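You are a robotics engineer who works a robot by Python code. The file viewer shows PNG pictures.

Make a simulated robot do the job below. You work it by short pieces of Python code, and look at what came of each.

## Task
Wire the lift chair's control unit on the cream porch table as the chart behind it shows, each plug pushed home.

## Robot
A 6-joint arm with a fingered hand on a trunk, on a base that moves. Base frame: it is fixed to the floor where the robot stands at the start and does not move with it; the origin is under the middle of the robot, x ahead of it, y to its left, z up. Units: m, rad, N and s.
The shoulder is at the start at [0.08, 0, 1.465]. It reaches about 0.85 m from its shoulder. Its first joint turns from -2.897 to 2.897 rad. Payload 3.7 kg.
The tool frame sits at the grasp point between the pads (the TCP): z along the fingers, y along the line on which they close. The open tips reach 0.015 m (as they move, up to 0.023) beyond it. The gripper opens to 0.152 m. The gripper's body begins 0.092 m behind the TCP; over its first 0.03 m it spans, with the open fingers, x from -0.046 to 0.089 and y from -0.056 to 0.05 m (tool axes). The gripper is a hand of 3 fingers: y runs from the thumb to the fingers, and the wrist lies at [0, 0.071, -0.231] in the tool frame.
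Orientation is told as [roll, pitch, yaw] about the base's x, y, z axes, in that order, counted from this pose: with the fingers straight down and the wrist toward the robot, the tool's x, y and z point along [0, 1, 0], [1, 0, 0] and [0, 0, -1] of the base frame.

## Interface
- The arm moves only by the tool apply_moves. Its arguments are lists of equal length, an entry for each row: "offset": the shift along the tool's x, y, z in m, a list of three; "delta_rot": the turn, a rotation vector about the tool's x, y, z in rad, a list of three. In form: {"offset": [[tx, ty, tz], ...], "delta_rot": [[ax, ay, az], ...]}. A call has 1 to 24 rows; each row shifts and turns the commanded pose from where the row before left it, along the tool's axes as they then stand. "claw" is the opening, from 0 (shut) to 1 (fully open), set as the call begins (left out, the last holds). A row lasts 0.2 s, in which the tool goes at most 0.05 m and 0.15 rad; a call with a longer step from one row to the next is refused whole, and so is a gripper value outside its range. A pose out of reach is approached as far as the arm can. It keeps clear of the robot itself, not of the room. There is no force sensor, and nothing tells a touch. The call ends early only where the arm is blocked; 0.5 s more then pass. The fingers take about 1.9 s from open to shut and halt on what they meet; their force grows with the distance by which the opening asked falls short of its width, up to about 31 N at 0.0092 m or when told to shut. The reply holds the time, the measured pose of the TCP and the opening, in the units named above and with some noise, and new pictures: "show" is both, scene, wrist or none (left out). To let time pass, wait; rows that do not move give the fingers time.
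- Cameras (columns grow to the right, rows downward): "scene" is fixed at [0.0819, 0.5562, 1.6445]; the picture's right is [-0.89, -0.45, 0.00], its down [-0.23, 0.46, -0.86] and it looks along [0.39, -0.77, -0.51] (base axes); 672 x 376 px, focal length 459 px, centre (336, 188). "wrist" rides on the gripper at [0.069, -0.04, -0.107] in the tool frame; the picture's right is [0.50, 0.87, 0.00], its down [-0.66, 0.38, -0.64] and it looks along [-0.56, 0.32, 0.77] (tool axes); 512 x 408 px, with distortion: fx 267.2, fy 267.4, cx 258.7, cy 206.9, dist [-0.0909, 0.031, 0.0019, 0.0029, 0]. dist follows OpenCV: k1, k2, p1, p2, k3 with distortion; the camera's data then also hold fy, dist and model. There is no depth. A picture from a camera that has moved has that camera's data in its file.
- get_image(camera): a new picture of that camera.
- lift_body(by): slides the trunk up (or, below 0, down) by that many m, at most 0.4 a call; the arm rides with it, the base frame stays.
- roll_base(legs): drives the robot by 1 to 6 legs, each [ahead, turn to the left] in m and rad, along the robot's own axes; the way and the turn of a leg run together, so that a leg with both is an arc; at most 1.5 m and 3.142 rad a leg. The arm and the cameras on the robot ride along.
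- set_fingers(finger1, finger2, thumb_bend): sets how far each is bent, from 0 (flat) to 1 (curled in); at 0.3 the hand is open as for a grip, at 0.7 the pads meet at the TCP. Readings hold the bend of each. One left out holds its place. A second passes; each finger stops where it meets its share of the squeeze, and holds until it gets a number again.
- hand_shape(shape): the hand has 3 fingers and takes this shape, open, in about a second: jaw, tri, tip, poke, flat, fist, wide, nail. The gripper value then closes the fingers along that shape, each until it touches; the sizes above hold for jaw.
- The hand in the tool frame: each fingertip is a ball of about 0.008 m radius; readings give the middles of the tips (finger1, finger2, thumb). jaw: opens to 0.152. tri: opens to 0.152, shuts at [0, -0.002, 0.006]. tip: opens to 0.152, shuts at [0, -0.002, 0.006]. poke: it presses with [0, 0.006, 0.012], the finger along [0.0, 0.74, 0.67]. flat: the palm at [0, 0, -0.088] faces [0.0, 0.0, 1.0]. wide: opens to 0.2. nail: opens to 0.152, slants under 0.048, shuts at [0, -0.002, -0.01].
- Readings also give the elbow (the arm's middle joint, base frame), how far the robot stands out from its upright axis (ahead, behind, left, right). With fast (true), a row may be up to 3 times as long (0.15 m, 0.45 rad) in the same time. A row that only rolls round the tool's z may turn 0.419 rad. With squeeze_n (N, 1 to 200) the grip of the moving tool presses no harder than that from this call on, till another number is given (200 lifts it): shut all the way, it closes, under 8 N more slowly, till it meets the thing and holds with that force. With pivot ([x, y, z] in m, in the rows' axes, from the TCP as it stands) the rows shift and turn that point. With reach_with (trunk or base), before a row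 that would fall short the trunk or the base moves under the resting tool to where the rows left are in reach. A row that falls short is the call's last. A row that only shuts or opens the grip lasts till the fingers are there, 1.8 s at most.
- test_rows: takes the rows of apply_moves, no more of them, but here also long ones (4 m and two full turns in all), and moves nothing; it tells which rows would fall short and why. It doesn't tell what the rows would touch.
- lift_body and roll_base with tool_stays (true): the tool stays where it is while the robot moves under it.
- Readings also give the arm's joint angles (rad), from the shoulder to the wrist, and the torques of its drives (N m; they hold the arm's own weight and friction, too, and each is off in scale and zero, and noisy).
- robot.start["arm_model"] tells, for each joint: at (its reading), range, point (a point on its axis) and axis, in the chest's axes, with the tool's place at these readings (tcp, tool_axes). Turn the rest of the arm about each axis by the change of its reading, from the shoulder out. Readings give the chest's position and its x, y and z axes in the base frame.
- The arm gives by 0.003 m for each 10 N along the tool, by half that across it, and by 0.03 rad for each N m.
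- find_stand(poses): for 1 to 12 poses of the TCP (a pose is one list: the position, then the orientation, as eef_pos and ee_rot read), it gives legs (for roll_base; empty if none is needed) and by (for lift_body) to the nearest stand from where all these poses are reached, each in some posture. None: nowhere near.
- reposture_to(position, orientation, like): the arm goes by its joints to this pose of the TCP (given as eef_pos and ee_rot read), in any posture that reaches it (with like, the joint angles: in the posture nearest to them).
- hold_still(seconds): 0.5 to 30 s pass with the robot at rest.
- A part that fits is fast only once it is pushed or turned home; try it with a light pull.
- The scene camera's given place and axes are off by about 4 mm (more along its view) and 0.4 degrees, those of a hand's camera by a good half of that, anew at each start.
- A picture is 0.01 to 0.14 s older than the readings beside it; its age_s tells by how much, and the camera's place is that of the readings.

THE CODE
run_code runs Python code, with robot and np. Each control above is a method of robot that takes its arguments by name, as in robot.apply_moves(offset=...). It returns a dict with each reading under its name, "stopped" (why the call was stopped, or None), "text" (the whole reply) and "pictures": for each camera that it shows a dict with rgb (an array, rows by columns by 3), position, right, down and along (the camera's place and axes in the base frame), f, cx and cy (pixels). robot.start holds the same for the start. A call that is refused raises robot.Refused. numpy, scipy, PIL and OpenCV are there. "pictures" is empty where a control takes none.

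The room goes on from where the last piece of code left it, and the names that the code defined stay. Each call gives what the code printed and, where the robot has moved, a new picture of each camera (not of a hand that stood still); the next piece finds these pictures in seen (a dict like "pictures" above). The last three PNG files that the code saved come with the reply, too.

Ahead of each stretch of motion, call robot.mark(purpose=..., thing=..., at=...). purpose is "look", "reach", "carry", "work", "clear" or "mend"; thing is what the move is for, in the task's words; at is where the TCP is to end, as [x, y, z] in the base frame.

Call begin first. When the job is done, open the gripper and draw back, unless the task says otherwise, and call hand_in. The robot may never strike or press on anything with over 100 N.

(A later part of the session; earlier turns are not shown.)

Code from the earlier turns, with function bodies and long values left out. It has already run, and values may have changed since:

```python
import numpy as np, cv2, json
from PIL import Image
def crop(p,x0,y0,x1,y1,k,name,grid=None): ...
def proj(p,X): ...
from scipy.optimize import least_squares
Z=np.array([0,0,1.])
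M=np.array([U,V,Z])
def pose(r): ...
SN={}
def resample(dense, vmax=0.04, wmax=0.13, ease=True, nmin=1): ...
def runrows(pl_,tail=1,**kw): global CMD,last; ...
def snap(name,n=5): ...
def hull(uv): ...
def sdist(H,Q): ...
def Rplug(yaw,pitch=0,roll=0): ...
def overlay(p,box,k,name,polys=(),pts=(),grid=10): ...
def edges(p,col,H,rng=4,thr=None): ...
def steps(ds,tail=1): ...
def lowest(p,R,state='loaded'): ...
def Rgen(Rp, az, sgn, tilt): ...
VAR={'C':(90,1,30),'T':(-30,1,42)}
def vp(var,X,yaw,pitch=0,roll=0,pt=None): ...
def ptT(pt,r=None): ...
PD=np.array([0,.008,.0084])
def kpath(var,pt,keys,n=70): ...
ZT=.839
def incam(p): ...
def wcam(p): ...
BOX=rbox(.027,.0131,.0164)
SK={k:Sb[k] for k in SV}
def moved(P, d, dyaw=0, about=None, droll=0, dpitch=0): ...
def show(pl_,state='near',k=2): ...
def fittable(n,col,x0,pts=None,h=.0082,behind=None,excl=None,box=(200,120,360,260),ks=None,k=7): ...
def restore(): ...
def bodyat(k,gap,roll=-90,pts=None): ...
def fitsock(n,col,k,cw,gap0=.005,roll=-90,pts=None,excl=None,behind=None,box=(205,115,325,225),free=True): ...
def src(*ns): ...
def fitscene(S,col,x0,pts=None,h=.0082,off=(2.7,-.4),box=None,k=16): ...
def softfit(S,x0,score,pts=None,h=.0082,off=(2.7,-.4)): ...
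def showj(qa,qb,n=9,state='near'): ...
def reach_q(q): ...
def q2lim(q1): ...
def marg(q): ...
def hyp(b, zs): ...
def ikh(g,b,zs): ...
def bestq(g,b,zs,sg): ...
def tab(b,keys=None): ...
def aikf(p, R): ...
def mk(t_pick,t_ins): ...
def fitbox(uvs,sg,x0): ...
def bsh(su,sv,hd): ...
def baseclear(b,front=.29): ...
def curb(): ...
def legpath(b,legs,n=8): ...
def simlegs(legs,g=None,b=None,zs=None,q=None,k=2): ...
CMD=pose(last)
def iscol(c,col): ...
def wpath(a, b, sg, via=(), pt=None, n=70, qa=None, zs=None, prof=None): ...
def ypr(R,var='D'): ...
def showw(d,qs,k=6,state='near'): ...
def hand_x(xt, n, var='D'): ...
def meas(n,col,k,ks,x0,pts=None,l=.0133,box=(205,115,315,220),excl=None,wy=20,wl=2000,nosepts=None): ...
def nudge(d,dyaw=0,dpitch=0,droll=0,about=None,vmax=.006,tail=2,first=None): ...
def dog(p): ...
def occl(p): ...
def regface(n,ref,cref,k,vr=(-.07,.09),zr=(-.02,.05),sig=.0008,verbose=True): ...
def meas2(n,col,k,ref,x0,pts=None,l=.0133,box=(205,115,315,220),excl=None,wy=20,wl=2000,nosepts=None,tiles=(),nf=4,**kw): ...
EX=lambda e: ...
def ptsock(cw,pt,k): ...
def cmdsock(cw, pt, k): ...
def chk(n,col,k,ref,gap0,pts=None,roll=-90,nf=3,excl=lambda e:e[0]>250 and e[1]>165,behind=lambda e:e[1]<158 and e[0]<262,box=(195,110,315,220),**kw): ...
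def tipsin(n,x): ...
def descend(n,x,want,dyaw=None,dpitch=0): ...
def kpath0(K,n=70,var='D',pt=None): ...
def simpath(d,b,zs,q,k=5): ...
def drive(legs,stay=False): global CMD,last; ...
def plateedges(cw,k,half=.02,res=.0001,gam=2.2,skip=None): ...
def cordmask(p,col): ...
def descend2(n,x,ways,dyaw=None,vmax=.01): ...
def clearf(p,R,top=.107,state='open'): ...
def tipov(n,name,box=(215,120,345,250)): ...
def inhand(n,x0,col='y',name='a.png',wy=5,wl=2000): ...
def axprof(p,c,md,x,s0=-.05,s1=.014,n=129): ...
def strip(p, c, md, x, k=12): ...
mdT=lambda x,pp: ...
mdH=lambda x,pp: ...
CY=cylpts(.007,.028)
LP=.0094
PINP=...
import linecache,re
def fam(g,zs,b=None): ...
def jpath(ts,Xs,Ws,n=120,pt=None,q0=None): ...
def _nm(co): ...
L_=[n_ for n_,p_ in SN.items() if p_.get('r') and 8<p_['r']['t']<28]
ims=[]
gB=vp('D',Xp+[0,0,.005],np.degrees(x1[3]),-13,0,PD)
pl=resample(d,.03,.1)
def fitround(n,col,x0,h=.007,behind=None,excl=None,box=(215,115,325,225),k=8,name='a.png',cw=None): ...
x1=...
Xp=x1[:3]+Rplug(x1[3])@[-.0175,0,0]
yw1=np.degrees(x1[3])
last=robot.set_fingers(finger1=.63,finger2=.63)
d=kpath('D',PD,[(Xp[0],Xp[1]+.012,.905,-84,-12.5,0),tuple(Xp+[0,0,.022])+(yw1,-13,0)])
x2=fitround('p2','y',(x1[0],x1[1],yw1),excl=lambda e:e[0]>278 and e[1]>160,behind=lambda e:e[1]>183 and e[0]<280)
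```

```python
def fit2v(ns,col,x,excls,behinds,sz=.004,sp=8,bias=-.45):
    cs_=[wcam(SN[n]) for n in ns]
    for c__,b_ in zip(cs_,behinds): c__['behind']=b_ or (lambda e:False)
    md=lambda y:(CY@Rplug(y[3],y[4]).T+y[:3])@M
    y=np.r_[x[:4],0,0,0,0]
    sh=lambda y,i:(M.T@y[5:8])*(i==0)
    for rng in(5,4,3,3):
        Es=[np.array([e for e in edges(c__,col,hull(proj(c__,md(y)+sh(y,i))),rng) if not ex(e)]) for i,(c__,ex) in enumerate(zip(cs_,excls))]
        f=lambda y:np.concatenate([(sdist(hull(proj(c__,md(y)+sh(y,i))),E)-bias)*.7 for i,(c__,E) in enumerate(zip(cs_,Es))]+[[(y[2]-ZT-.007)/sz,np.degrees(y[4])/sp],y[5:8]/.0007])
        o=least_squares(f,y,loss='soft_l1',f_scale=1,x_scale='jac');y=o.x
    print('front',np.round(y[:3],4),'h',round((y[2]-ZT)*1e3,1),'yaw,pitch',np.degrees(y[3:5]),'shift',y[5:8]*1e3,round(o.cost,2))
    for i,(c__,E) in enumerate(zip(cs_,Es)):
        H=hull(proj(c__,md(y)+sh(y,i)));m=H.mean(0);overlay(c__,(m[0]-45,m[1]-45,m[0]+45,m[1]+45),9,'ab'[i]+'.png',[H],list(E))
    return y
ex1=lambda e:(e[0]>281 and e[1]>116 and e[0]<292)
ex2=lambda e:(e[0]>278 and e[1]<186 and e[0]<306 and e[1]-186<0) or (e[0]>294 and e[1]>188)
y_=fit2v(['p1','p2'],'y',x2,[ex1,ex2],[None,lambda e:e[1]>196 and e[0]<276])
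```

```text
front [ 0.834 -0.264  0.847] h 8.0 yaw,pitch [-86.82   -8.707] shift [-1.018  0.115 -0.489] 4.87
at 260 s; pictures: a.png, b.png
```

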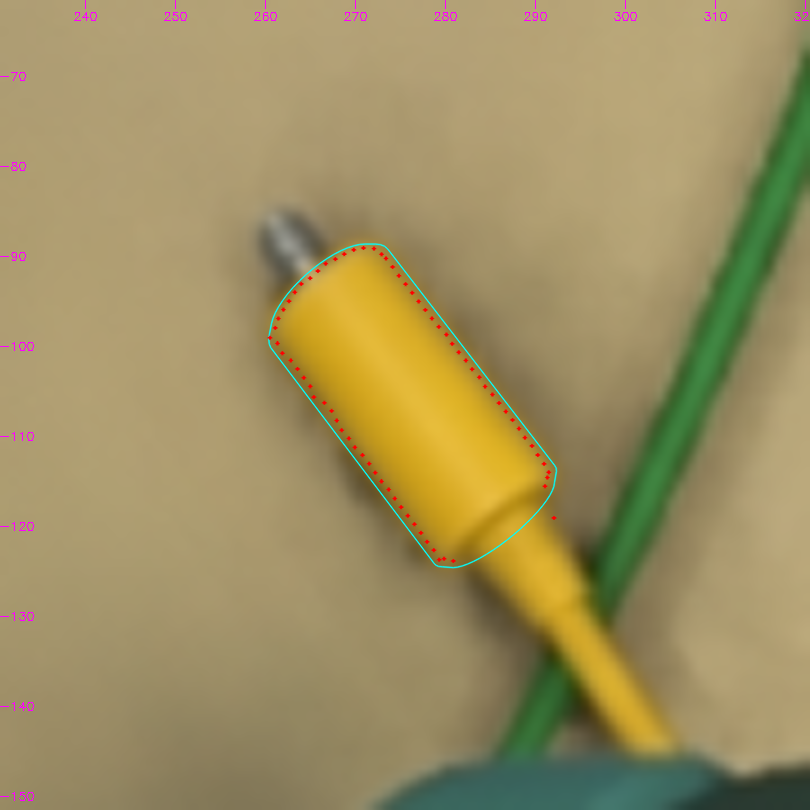

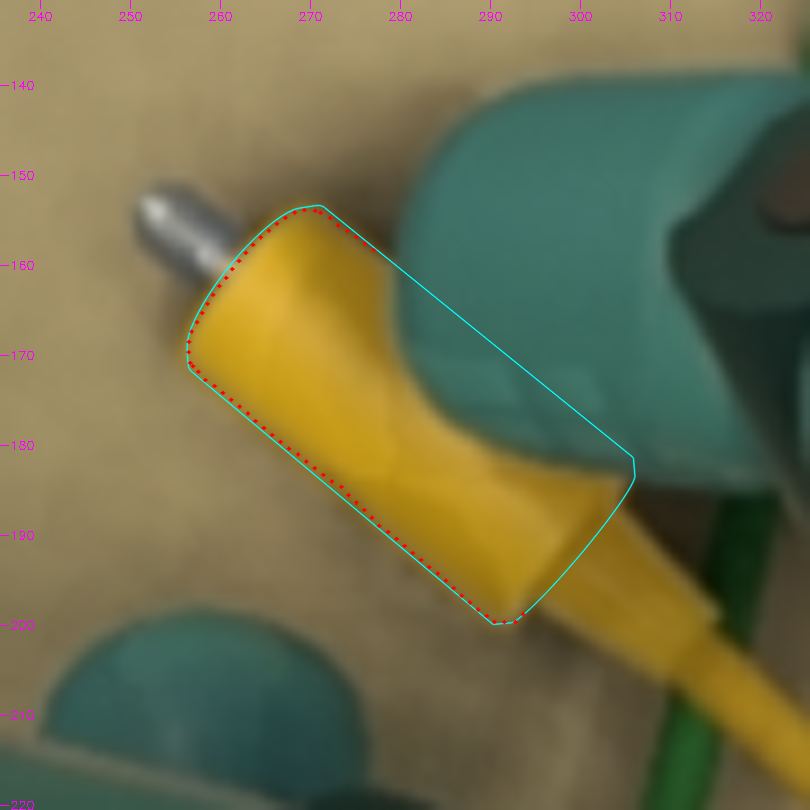

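```python
xg=np.array([y_[0]+.0003,y_[1],ZT+.007,np.radians(-88)])
descend('p2',xg,(-19.5,0,5.6))
snap('p3',4);print(ptT(PD),ptT(np.array(last['fingertips'])[:2].mean(0)),last['joint torques'],SN['p2']['r']['joint torques'])
ex3=lambda e:(e[0]>272 and e[1]<190) or (e[0]>280)
x3=fitround('p3','y',(y_[0],y_[1],-88),h=.009,excl=lambda e:e[0]>280 and e[1]>170,behind=lambda e:e[1]>183 and e[0]<280)
```

```text
move [  2.326   1.798 -17.279] err now [-1.071 -2.294 -0.194]
t 261.1 err mm(uvz) [-2.1 -1.  -0. ] rot deg [ 0.02 -0.1  -0.2 ] q [1.279, 0.447, 0.0, 1.354, -1.164, -1.77, -1.731]
[ 0.833 -0.247  0.851] [ 0.832 -0.244  0.852] [-0.23, 11.89, -1.93, 6.19, -1.06, 0.14, 0.02] [-0.54, 12.37, -1.88, 6.43, -1.09, 0.14, -0.05]
front [ 0.832 -0.264  0.848] yaw -92.3 81 0.18 bias -0.66 tips [-19.5  -0.7   3.7]
at 261 s; pictures: scene, wrist, a.png
```

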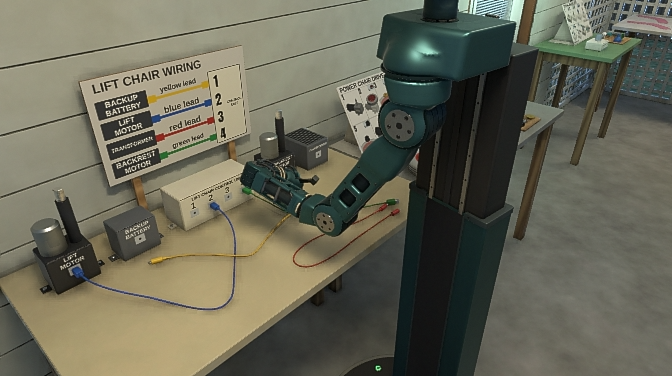

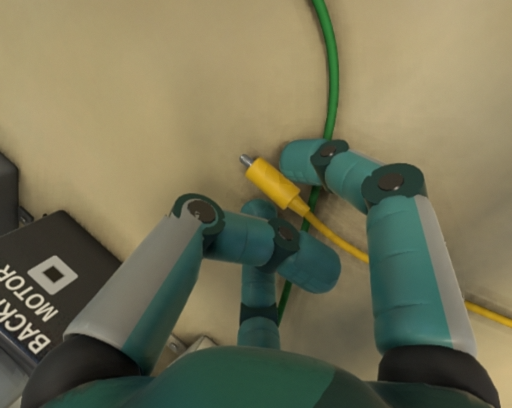

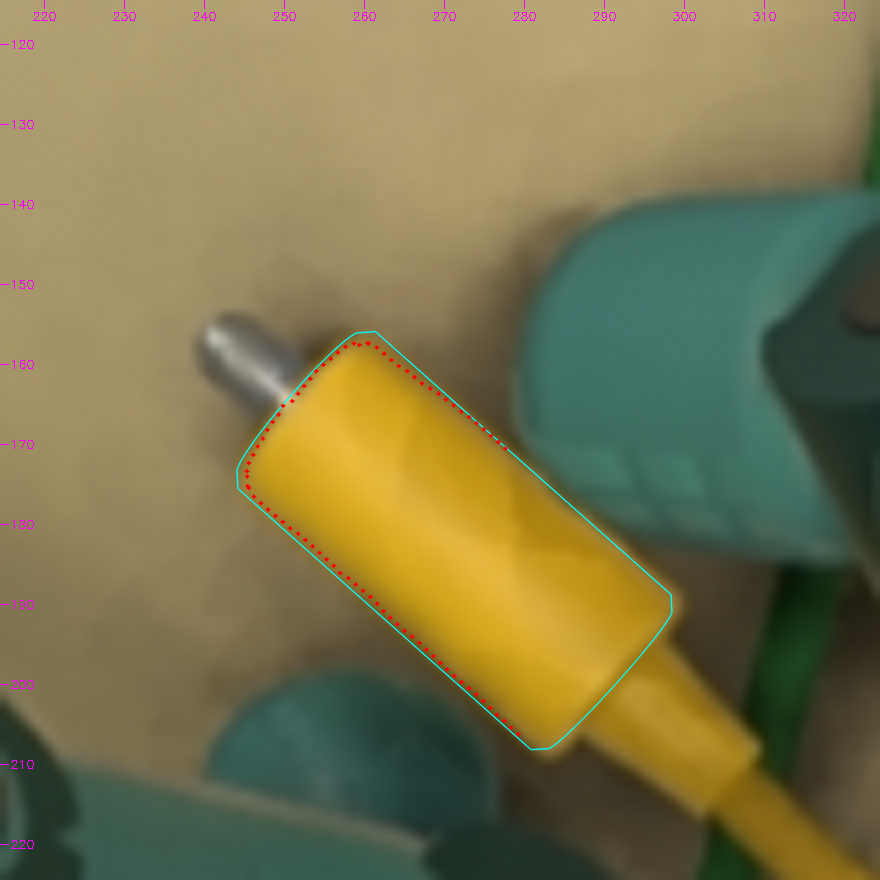

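```python
def fg(r=None):
    r=last if r is None else r;tp=np.array(r['fingertips']);pp,R=pose(r)
    print('t',r['t'],r['bend'],np.round(tp[:2].ravel()*1e3,1),'gap',round(np.linalg.norm(tp[0]-tp[1])*1e3,1),'h',np.round([((pp+R@t_)[2]-ZT)*1e3 for t_ in tp[:2]],1),'err',np.round(M@(pp-CMD[0])*1e3,1),r['joint torques'])
last=robot.set_fingers(finger1=.725,finger2=.725);fg()
snap('p4',3);xh=inhand('p4',[.016,.001,-.014,0,np.radians(5),0])
```

```text
t 262.1 [0.68, 0.68, 1.0] [  9.5   6.3   7.6 -10.4   5.5   7.8] gap 19.9 h [15.6 15.9] err [-2.3 -2.6  2.6] [-0.47, 11.19, -1.98, 5.42, -0.62, 0.08, 0.04]
front [ 20.227   4.321 -20.296] ypr [ 3.88  14.27   9.105] 62 cost 12.6 rel [-17.112  -0.049  15.488]
at 262 s; pictures: scene, wrist, a.png
```

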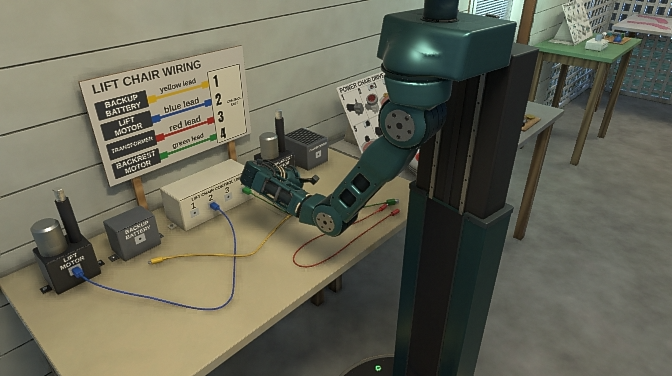

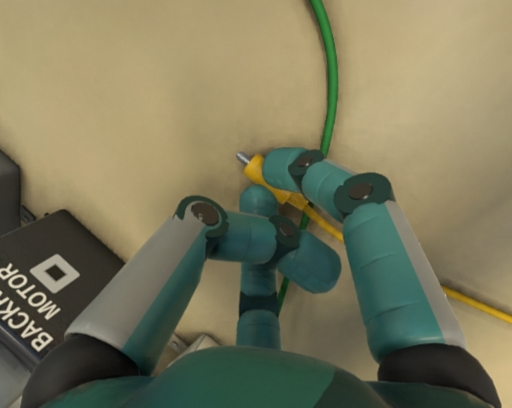

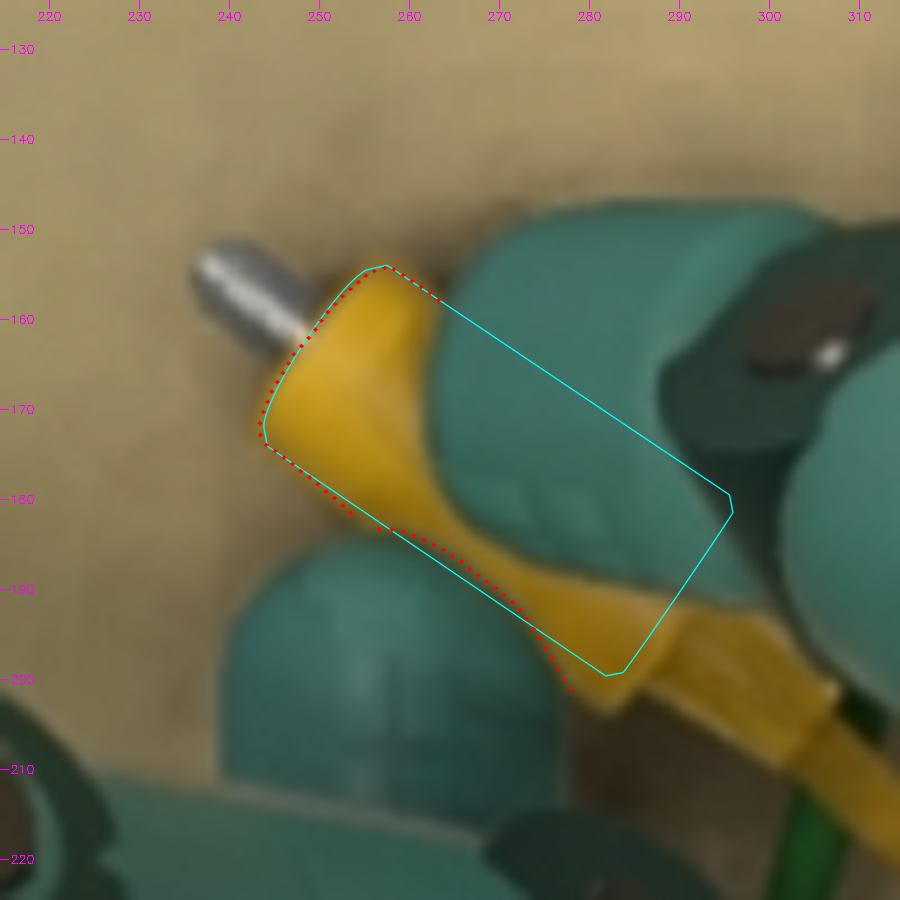

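```python
robot.mark(purpose='mend',thing='yellow lead plug for socket 1, pinch it lower',at=(CMD[0]-Z*.003).tolist())
last=robot.set_fingers(finger1=.635,finger2=.635);fg()
steps([[.0008,0,-.002],[0,0,-.0012]],tail=1);fg()
snap('p5',4);x3=fitround('p5','y',(x3[0],x3[1],-90),h=.008,excl=lambda e:e[0]>280 and e[1]>170,behind=lambda e:e[1]>183 and e[0]<280)
```

```text
t 263.2 [0.63, 0.63, 1.0] [ 17.9  11.1   6.4 -19.8  11.2   6.6] gap 37.7 h [12.1 12.1] err [-1.2 -2.   0.1] [-0.58, 12.37, -1.91, 6.18, -1.11, 0.06, 0.0]
t 264.3 err mm(uvz) [-1.  -1.2  0.9] rot deg [-0.03 -0.21 -0.21] q [1.279, 0.447, 0.0, 1.346, -1.162, -1.766, -1.724]
t 264.3 [0.64, 0.63, 1.0] [ 18.2   9.4   6.3 -19.3  10.4   5.3] gap 37.5 h [10.5 11.2] err [-1.  -1.2  0.9] [-0.38, 12.03, -1.92, 5.66, -1.0, 0.08, 0.0]
front [ 0.834 -0.265  0.847] yaw -89.6 89 0.18 bias -0.68 tips [-19.9   0.6   2.5]
at 264 s; pictures: scene, wrist, a.png
```

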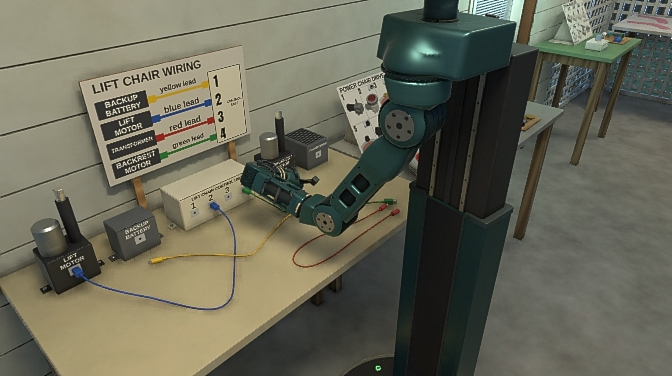

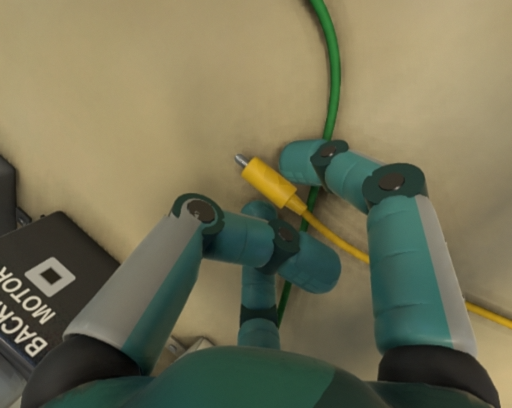

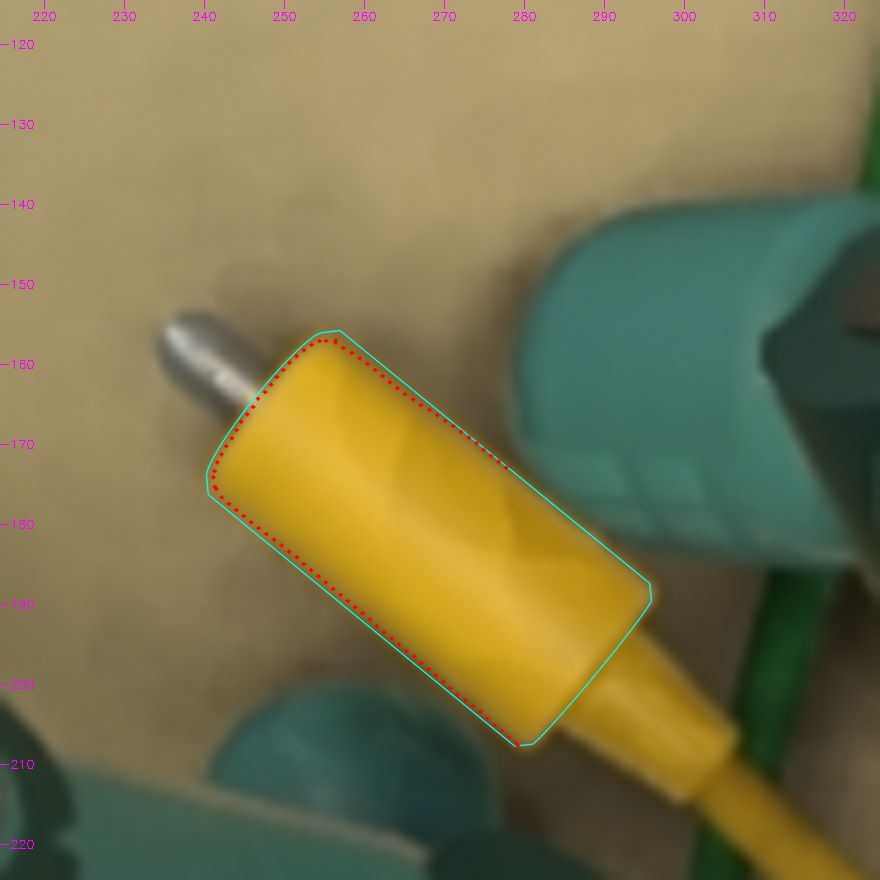

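```python
g_=moved(CMD,(0,0,.0007));runrows([CMD,g_],tail=0,squeeze_n=6);fg()
last=robot.set_fingers(finger1=.72,finger2=.72);fg()
snap('p6',3)
ims=[]
for n_ in('p5','p6'):
    crop(SN[n_],215,125,325,235,7,'x.png');ims.append(np.array(Image.open('x.png')))
Image.fromarray(np.hstack(ims)).save('x.png')
```

```text
t 265.0 err mm(uvz) [-1.4 -1.7  1.7] rot deg [-0.03 -0.21 -0.16] q [1.279, 0.449, 0.0, 1.347, -1.162, -1.766, -1.726]
t 265.0 [0.63, 0.63, 1.0] [ 19.2  11.6   5.8 -18.6  10.4   6. ] gap 37.8 h [11.6 12. ] err [-1.4 -1.7  1.7] [-0.61, 12.05, -1.88, 5.91, -0.9, -0.12, -0.07]
t 266.3 [0.64, 0.66, 1.0] [ 17.    9.8   5.3 -12.6   7.2   6.7] gap 29.7 h [12.5 12.4] err [-1.5 -1.6  1.4] [-0.52, 12.34, -1.95, 6.14, -1.12, 0.06, -0.01]
at 266 s; pictures: scene, wrist, x.png
```

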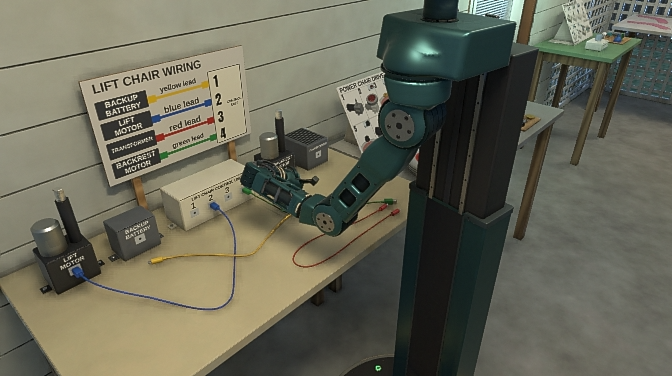

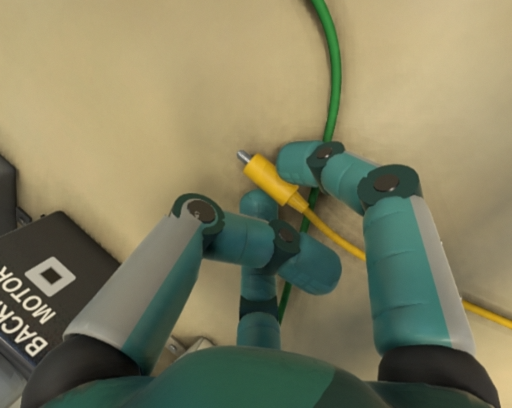

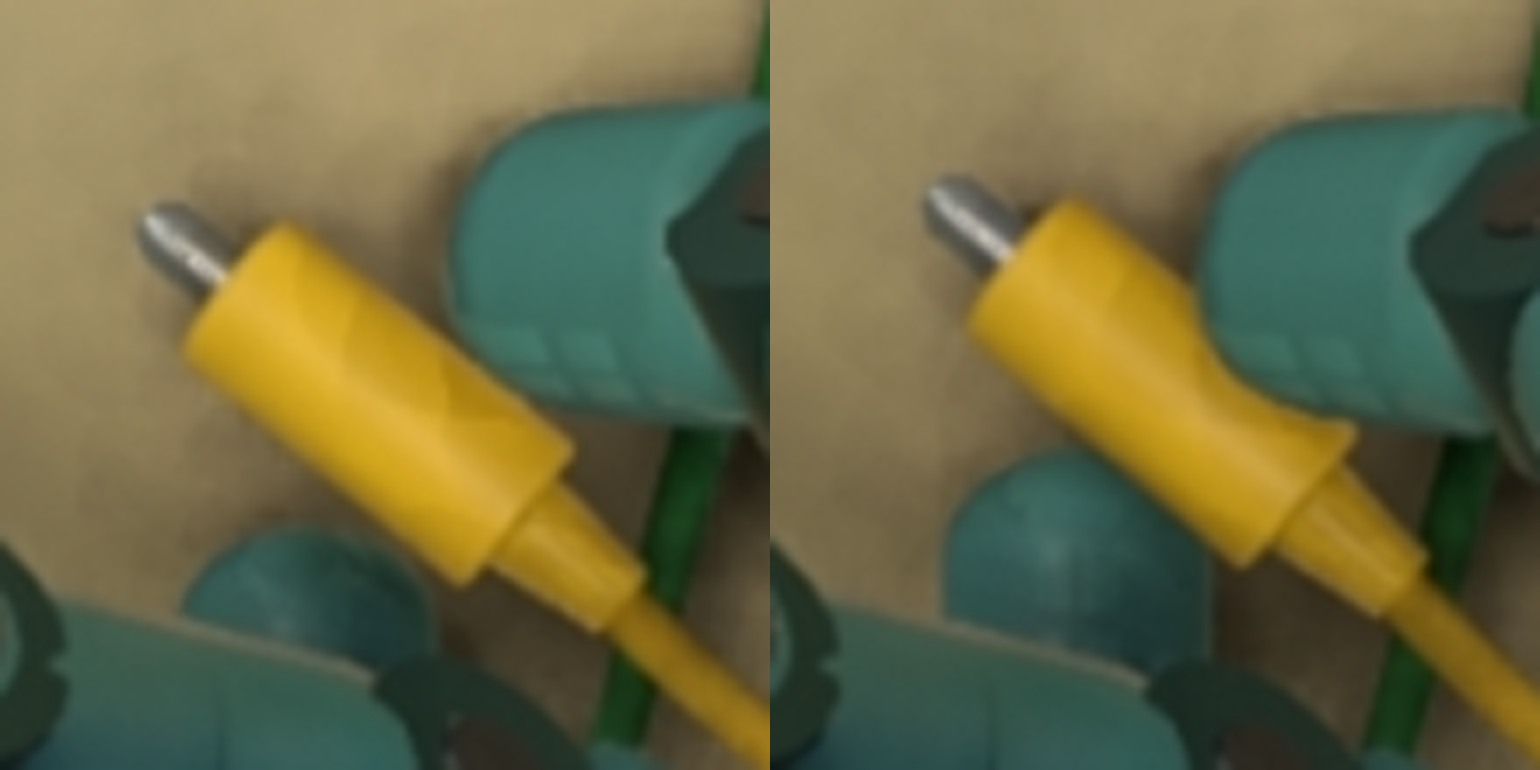

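```python
last=robot.hold_still(seconds=.8);fg();snap('p7',3)
ims=[]
for n_ in('p6','p7'):
    crop(SN[n_],215,125,325,235,7,'x.png');ims.append(np.array(Image.open('x.png')))
Image.fromarray(np.hstack(ims)).save('x.png')
```

```text
t 267.2 [0.64, 0.69, 1.0] [16.6 10.2  7.  -8.8  5.4  5.2] gap 25.9 h [11.2 14.9] err [-1.3 -1.6  1.8] [-0.52, 11.98, -1.89, 5.84, -0.94, -0.08, -0.05]
at 267 s; pictures: scene, wrist, x.png
```

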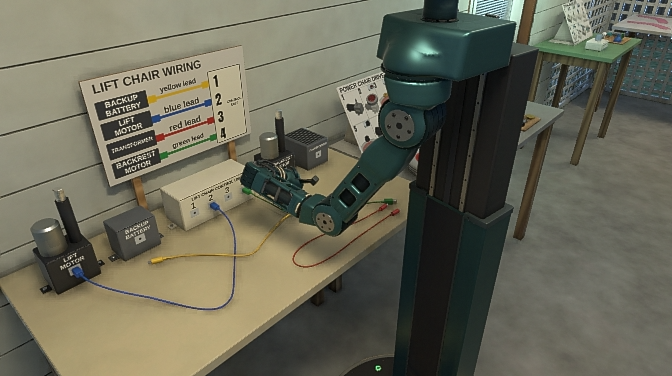

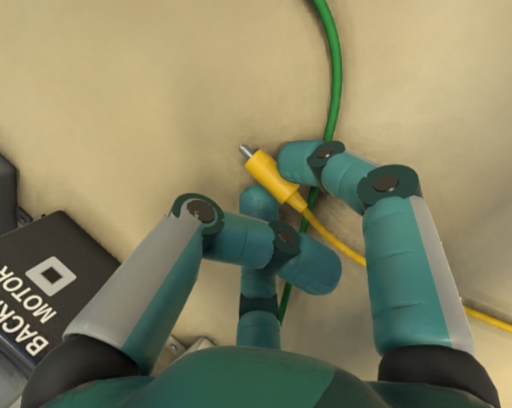

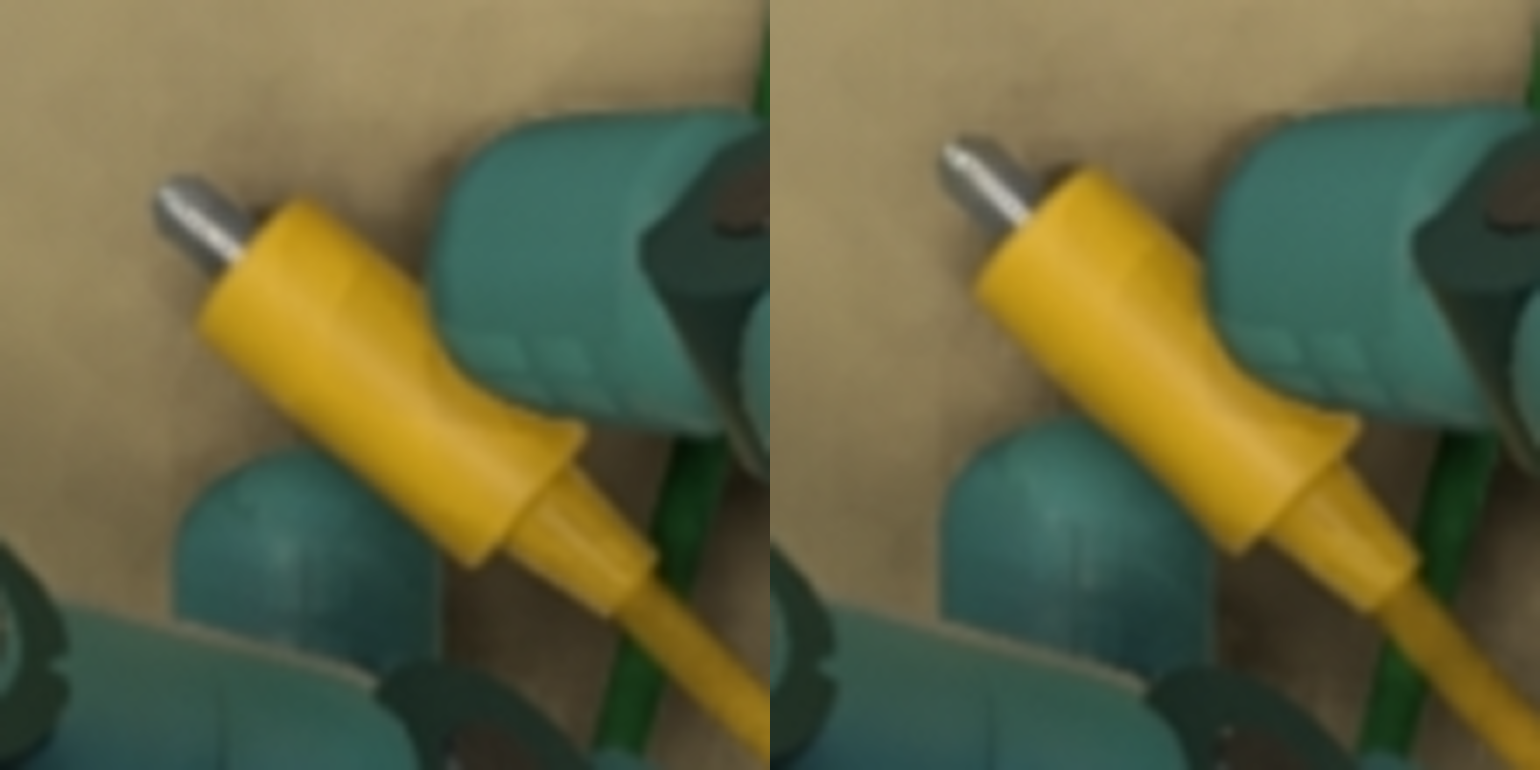

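```python
def depth(n,col,x0,excl=None,behind=None,name='a.png',box=(215,125,325,235),wy=3,wp=3,bias=-.55):
    # plug in the hand (plug-level frame of variant D), equally far from both tips; prints how far the tips' line passes above its axis
    p=SN[n];p['behind']=behind or (lambda e:(e[1]>183 and e[0]<280));G=Rgen(np.eye(3),*VAR['D']);c=incam(p)
    tp=np.array(p['r']['fingertips'])[:2]@G.T;md=lambda x,pp=CY:(pp@Rplug(x[3],x[4]).T+x[:3])@G
    x=np.array(x0[:5],float);excl=excl or (lambda e:e[0]>268 and e[1]<190 and e[1]>160 or e[0]>284)
    tl=tp[0]-tp[1];tl/=np.linalg.norm(tl)
    for rng in(7,5,3,3):
        E=np.array([e for e in edges(p,col,hull(proj(c,md(x))),rng) if not excl(e)])
        def f(x):
            rel=(tp-x[:3])@Rplug(x[3],x[4]);ds=np.hypot(rel[:,1],rel[:,2])
            r0=sdist(hull(proj(c,md(x))),E)-bias;r0=np.sign(r0)*np.sqrt(.5*(np.sqrt(1+r0**2/.25)-1))
            return np.r_[r0,(ds[0]-ds[1])*1500,Rplug(x[3],x[4])[:,0]@tl*wy,(x[4]-x0[4])*wp]
        o=least_squares(f,x,x_scale='jac');x=o.x
    rel=(tp-x[:3])@Rplug(x[3],x[4])*1e3;m=rel.mean(0);dl=(rel[0]-rel[1])[1:];dl/=np.linalg.norm(dl)
    print(n,'front',np.round(x[:3]*1e3,1),'yaw,pitch',np.round(np.degrees(x[3:5]),1),'cost',round(o.cost,2),len(E),'tips',np.round(rel,1).tolist(),'dist',np.round(np.hypot(rel[:,1],rel[:,2]),1),'OFFSET',round(abs(dl[0])*m[2]-np.sign(dl[0])*dl[1]*m[1],1))
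    overlay(p,box,7,name,[hull(proj(c,md(x))),hull(proj(c,md(x,PINP)))],list(E));return np.r_[x,0]
xh=depth('p7','y',[.018,-.002,-.010,0,np.radians(7)])
for n_ in('n5','o5','o6'): depth(n_,'y',[.018,.001,-.0155,0,0],name='b.png')
```

```text
p7 front [16.4 -5.3 -9.7] yaw,pitch [-5.1  8.9] cost 3.4 81 tips [[-19.1, -13.1, 0.8], [-18.1, 12.5, 5.1]] dist [13.1 13.5] OFFSET 3.0
n5 front [ 17.4   0.8 -12.5] yaw,pitch [-0.6  2.9] cost 3.73 73 tips [[-15.4, -12.1, 2.4], [-19.2, 12.5, 2.4]] dist [12.3 12.7] OFFSET 2.4
o5 front [ 17.1  -0.9 -14.1] yaw,pitch [-4.3  3.2] cost 1.78 64 tips [[-16.6, -13.3, 3.2], [-17.4, 13.5, 3.2]] dist [13.7 13.9] OFFSET 3.2
o6 front [ 15.8  -0.9 -12.2] yaw,pitch [-4.3  8.4] cost 2.89 77 tips [[-16.3, -12.4, 2.8], [-17.8, 12.5, 3.8]] dist [12.7 13. ] OFFSET 3.3
at 267 s; pictures: a.png, b.png
```

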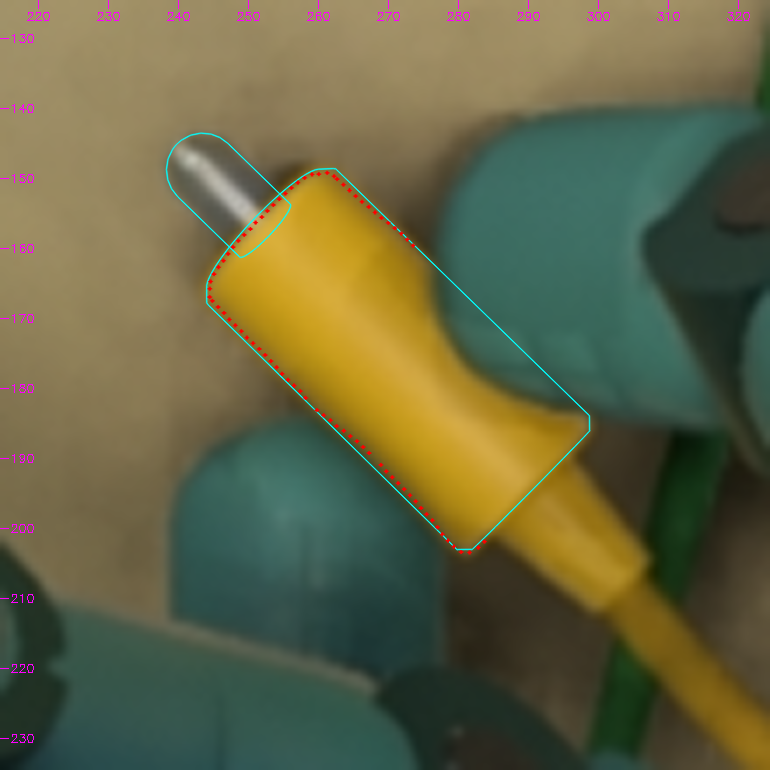

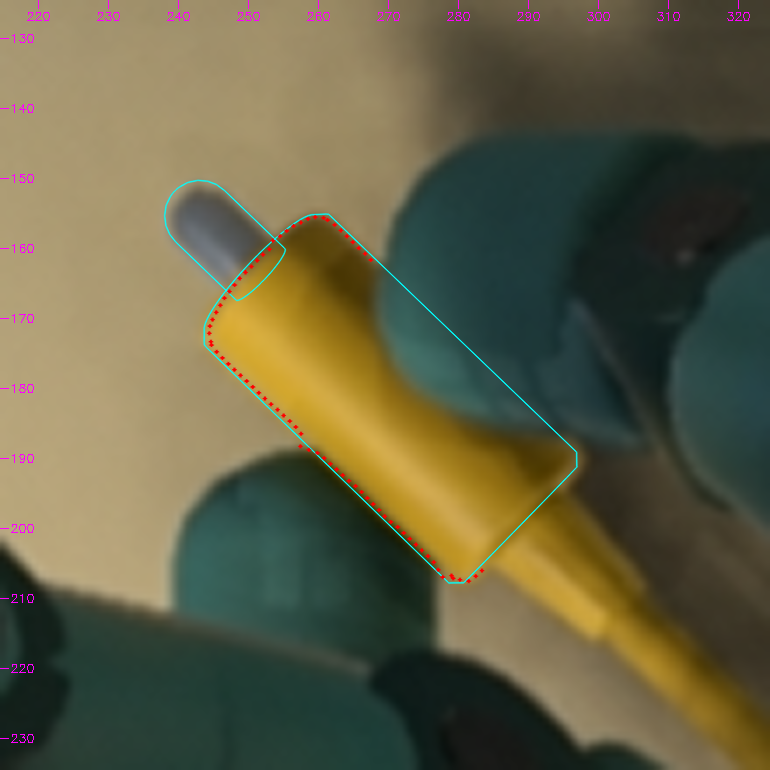

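```python
robot.mark(purpose='carry',thing='yellow lead plug to socket 1',at=(M.T@(SK['1']+[-.03,0,.003])).tolist())
steps([[0,0,.004],[.001,.001,.006]],tail=1);fg();snap('p8',3);xh=depth('p8','y',xh)
```

```text
t 268.2 err mm(uvz) [ 0.1 -2.8  0.4] rot deg [-0.03 -0.21 -0.21] q [1.279, 0.456, 0.0, 1.367, -1.168, -1.778, -1.752]
t 268.2 [0.63, 0.7, 1.0] [17.2 10.6  6.9 -7.5  3.5  4.6] gap 25.8 h [19.7 24.9] err [ 0.1 -2.8  0.4] [-0.45, 12.54, -1.92, 6.08, -1.16, 0.09, 0.01]
p8 front [16.  -9.3 -8.3] yaw,pitch [-19.3  22.7] cost 5.59 75 tips [[-16.5, -14.1, 3.0], [-18.0, 10.6, 10.3]] dist [14.4 14.8] OFFSET 6.8
at 268 s; pictures: scene, wrist, a.png
```

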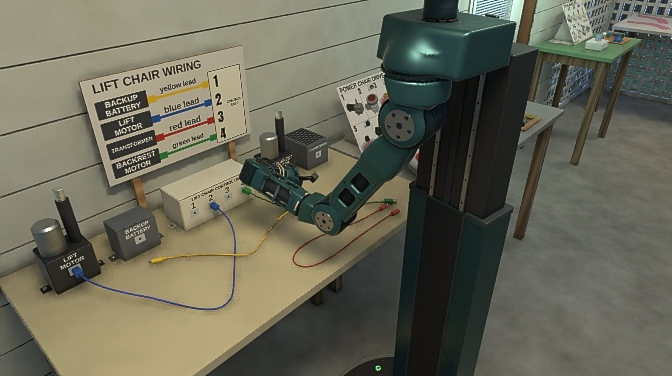

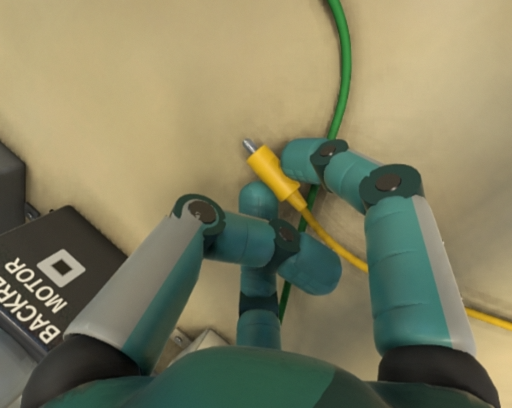

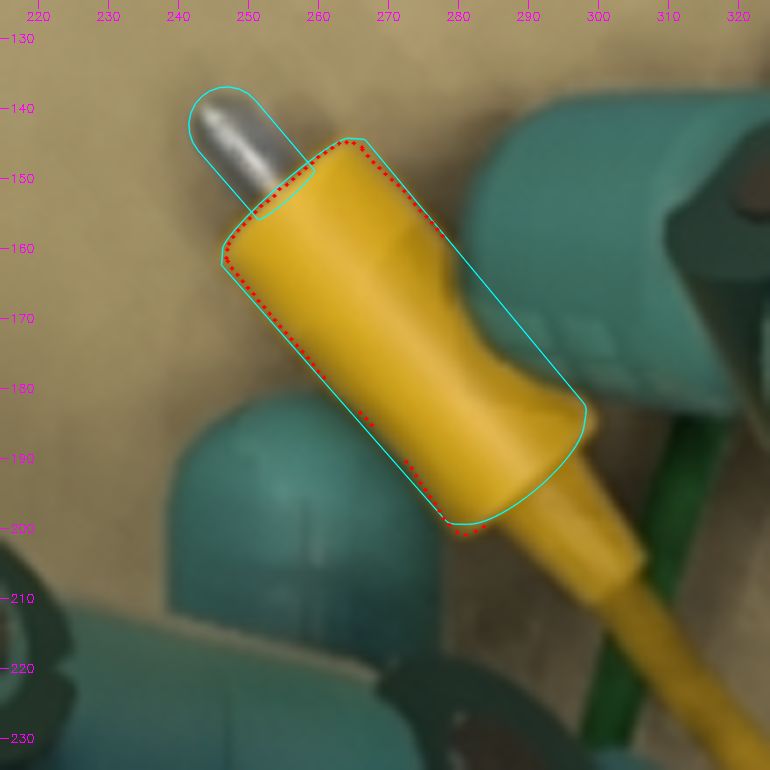

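```python
last=robot.hold_still(seconds=1.0);fg();snap('p9',3)
ims=[]
for n_ in('p7','p8','p9'):
    crop(SN[n_],225,125,325,235,6,'x.png');ims.append(np.array(Image.open('x.png')))
Image.fromarray(np.hstack(ims)).save('x.png')
```

```text
t 269.4 [0.62, 0.71, 1.0] [18.9 10.9  7.5 -6.9  3.3  3.8] gap 27.1 h [18.9 25.6] err [ 0.  -2.7  0.3] [-0.55, 12.52, -1.96, 6.22, -1.15, 0.1, -0.01]
at 269 s; pictures: scene, wrist, x.png
```

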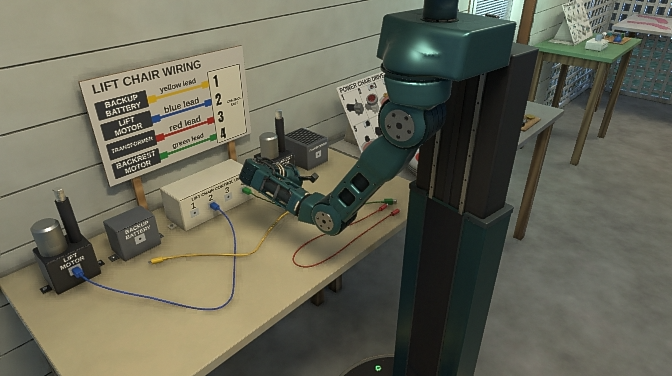

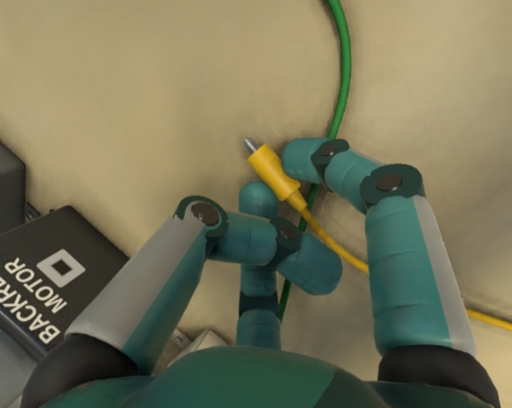

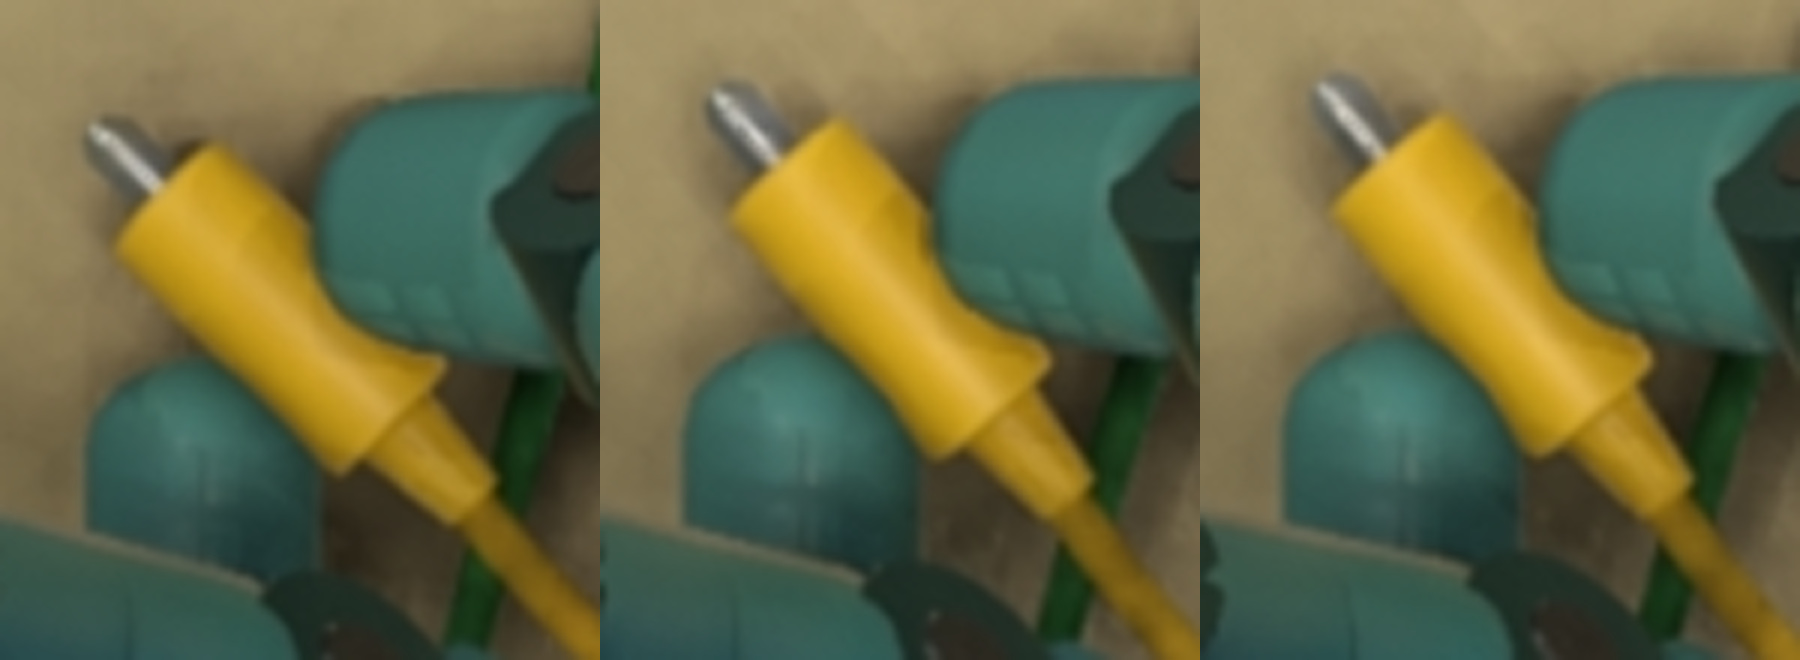

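```python
def axis_fit(n,col,x0,phis=(-20,-12,-6,0,6),excl=None,behind=None,bias=-.55):
    # for each view angle phi (axis against the ray to the front face), fit the rest; report cost and what it implies
    p=SN[n];p['behind']=behind or (lambda e:(e[1]>178 and e[0]<280));G=Rgen(np.eye(3),*VAR['D']);c=incam(p)
    tp=np.array(p['r']['fingertips'])[:2]@G.T;md=lambda x,pp=CY:(pp@Rplug(x[3],x[4]).T+x[:3])@G;cp=G@c['position']
    excl=excl or (lambda e:False);tl=tp[0]-tp[1];tl/=np.linalg.norm(tl);out={}
    x=np.array(x0[:5],float)
    E=np.array([e for e in edges(p,col,hull(proj(c,md(x))),4) if not excl(e)])
    for ph in phis:
        def f(x):
            rel=(tp-x[:3])@Rplug(x[3],x[4]);ds=np.hypot(rel[:,1],rel[:,2]);v_=cp-x[:3];v_/=np.linalg.norm(v_)
            r0=sdist(hull(proj(c,md(x))),E)-bias;r0=np.sign(r0)*np.sqrt(.5*(np.sqrt(1+r0**2/.25)-1))
            return np.r_[r0,(ds[0]-ds[1])*1500,(Rplug(x[3],x[4])[:,0]@v_-np.sin(np.radians(ph)))*300]
        o=least_squares(f,x,x_scale='jac');y=o.x;rel=(tp-y[:3])@Rplug(y[3],y[4])*1e3;out[ph]=np.r_[y,0]
        print(ph,'cost',round(o.cost,2),'front',np.round(y[:3]*1e3,1),'tip',np.round((y[:3]+Rplug(y[3],y[4])[:,0]*LP)*1e3,1),'yaw,pitch',np.round(np.degrees(y[3:5]),1),'skew',round(np.degrees(np.arcsin(Rplug(y[3],y[4])[:,0]@tl)),1),'tips',np.round(rel,1).tolist(),'pin shows',round(9.4*np.cos(np.radians(ph))-7*abs(np.sin(np.radians(ph))),1))
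    return out,c,md,E
exq=lambda e:(e[0]>279 and e[1]<182 and e[1]>159) or (e[0]>283 and e[1]>189) or (260<e[0]<274 and e[1]>178)
xh=depth('p9','y',xh,excl=exq,wp=10)
out_,c_9,md_9,E_9=axis_fit('p9','y',xh,excl=exq)
Image.fromarray(np.vstack([strip(SN['p9'],c_9,md_9,out_[-6],14),strip(SN['p5'],wcam(SN['p5']),lambda x,pp:(pp@Rplug(x[3]).T+x[:3])@M,x3,14)])).save('c.png')
```

```text
p9 front [ 15.2 -10.9  -6.6] yaw,pitch [-19.6  21.5] cost 5.83 74 tips [[-16.5, -14.0, 0.1], [-18.5, 11.6, 9.0]] dist [14.  14.7] OFFSET 4.7
-20 cost 8.13 front [ 16.7  -7.6 -12.9] tip [ 26.1  -8.6 -13.2] yaw,pitch [-5.9 -2.2] skew -1.6 tips [[-19.5, -13.3, -0.5], [-18.7, 12.7, 7.1]] pin shows 6.4
-12 cost 4.92 front [ 16.5  -8.8 -10.8] tip [ 25.8 -10.4 -10. ] yaw,pitch [-9.9  5. ] skew 0.2 tips [[-18.5, -13.5, -0.2], [-18.7, 12.5, 7.5]] pin shows 7.7
-6 cost 4.36 front [16.4 -9.6 -9.3] tip [ 25.4 -11.7  -7.6] yaw,pitch [-12.9  10.4] skew 1.5 tips [[-18.1, -13.6, -0.1], [-18.8, 12.4, 7.8]] pin shows 8.6
0 cost 8.22 front [ 16.2 -10.5  -7.6] tip [ 24.9 -13.   -5.1] yaw,pitch [-16.   15.8] skew 2.9 tips [[-17.7, -13.7, -0.1], [-19.1, 12.1, 8.1]] pin shows 9.4
6 cost 5.78 front [ 15.3 -10.9  -6.7] tip [ 23.6 -13.7  -3.4] yaw,pitch [-19.2  20.8] skew 4.1 tips [[-16.6, -13.9, 0.0], [-18.6, 11.6, 8.9]] pin shows 8.6
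sin tilt -0.002
sin tilt 0.043
at 269 s; pictures: a.png, c.png
```

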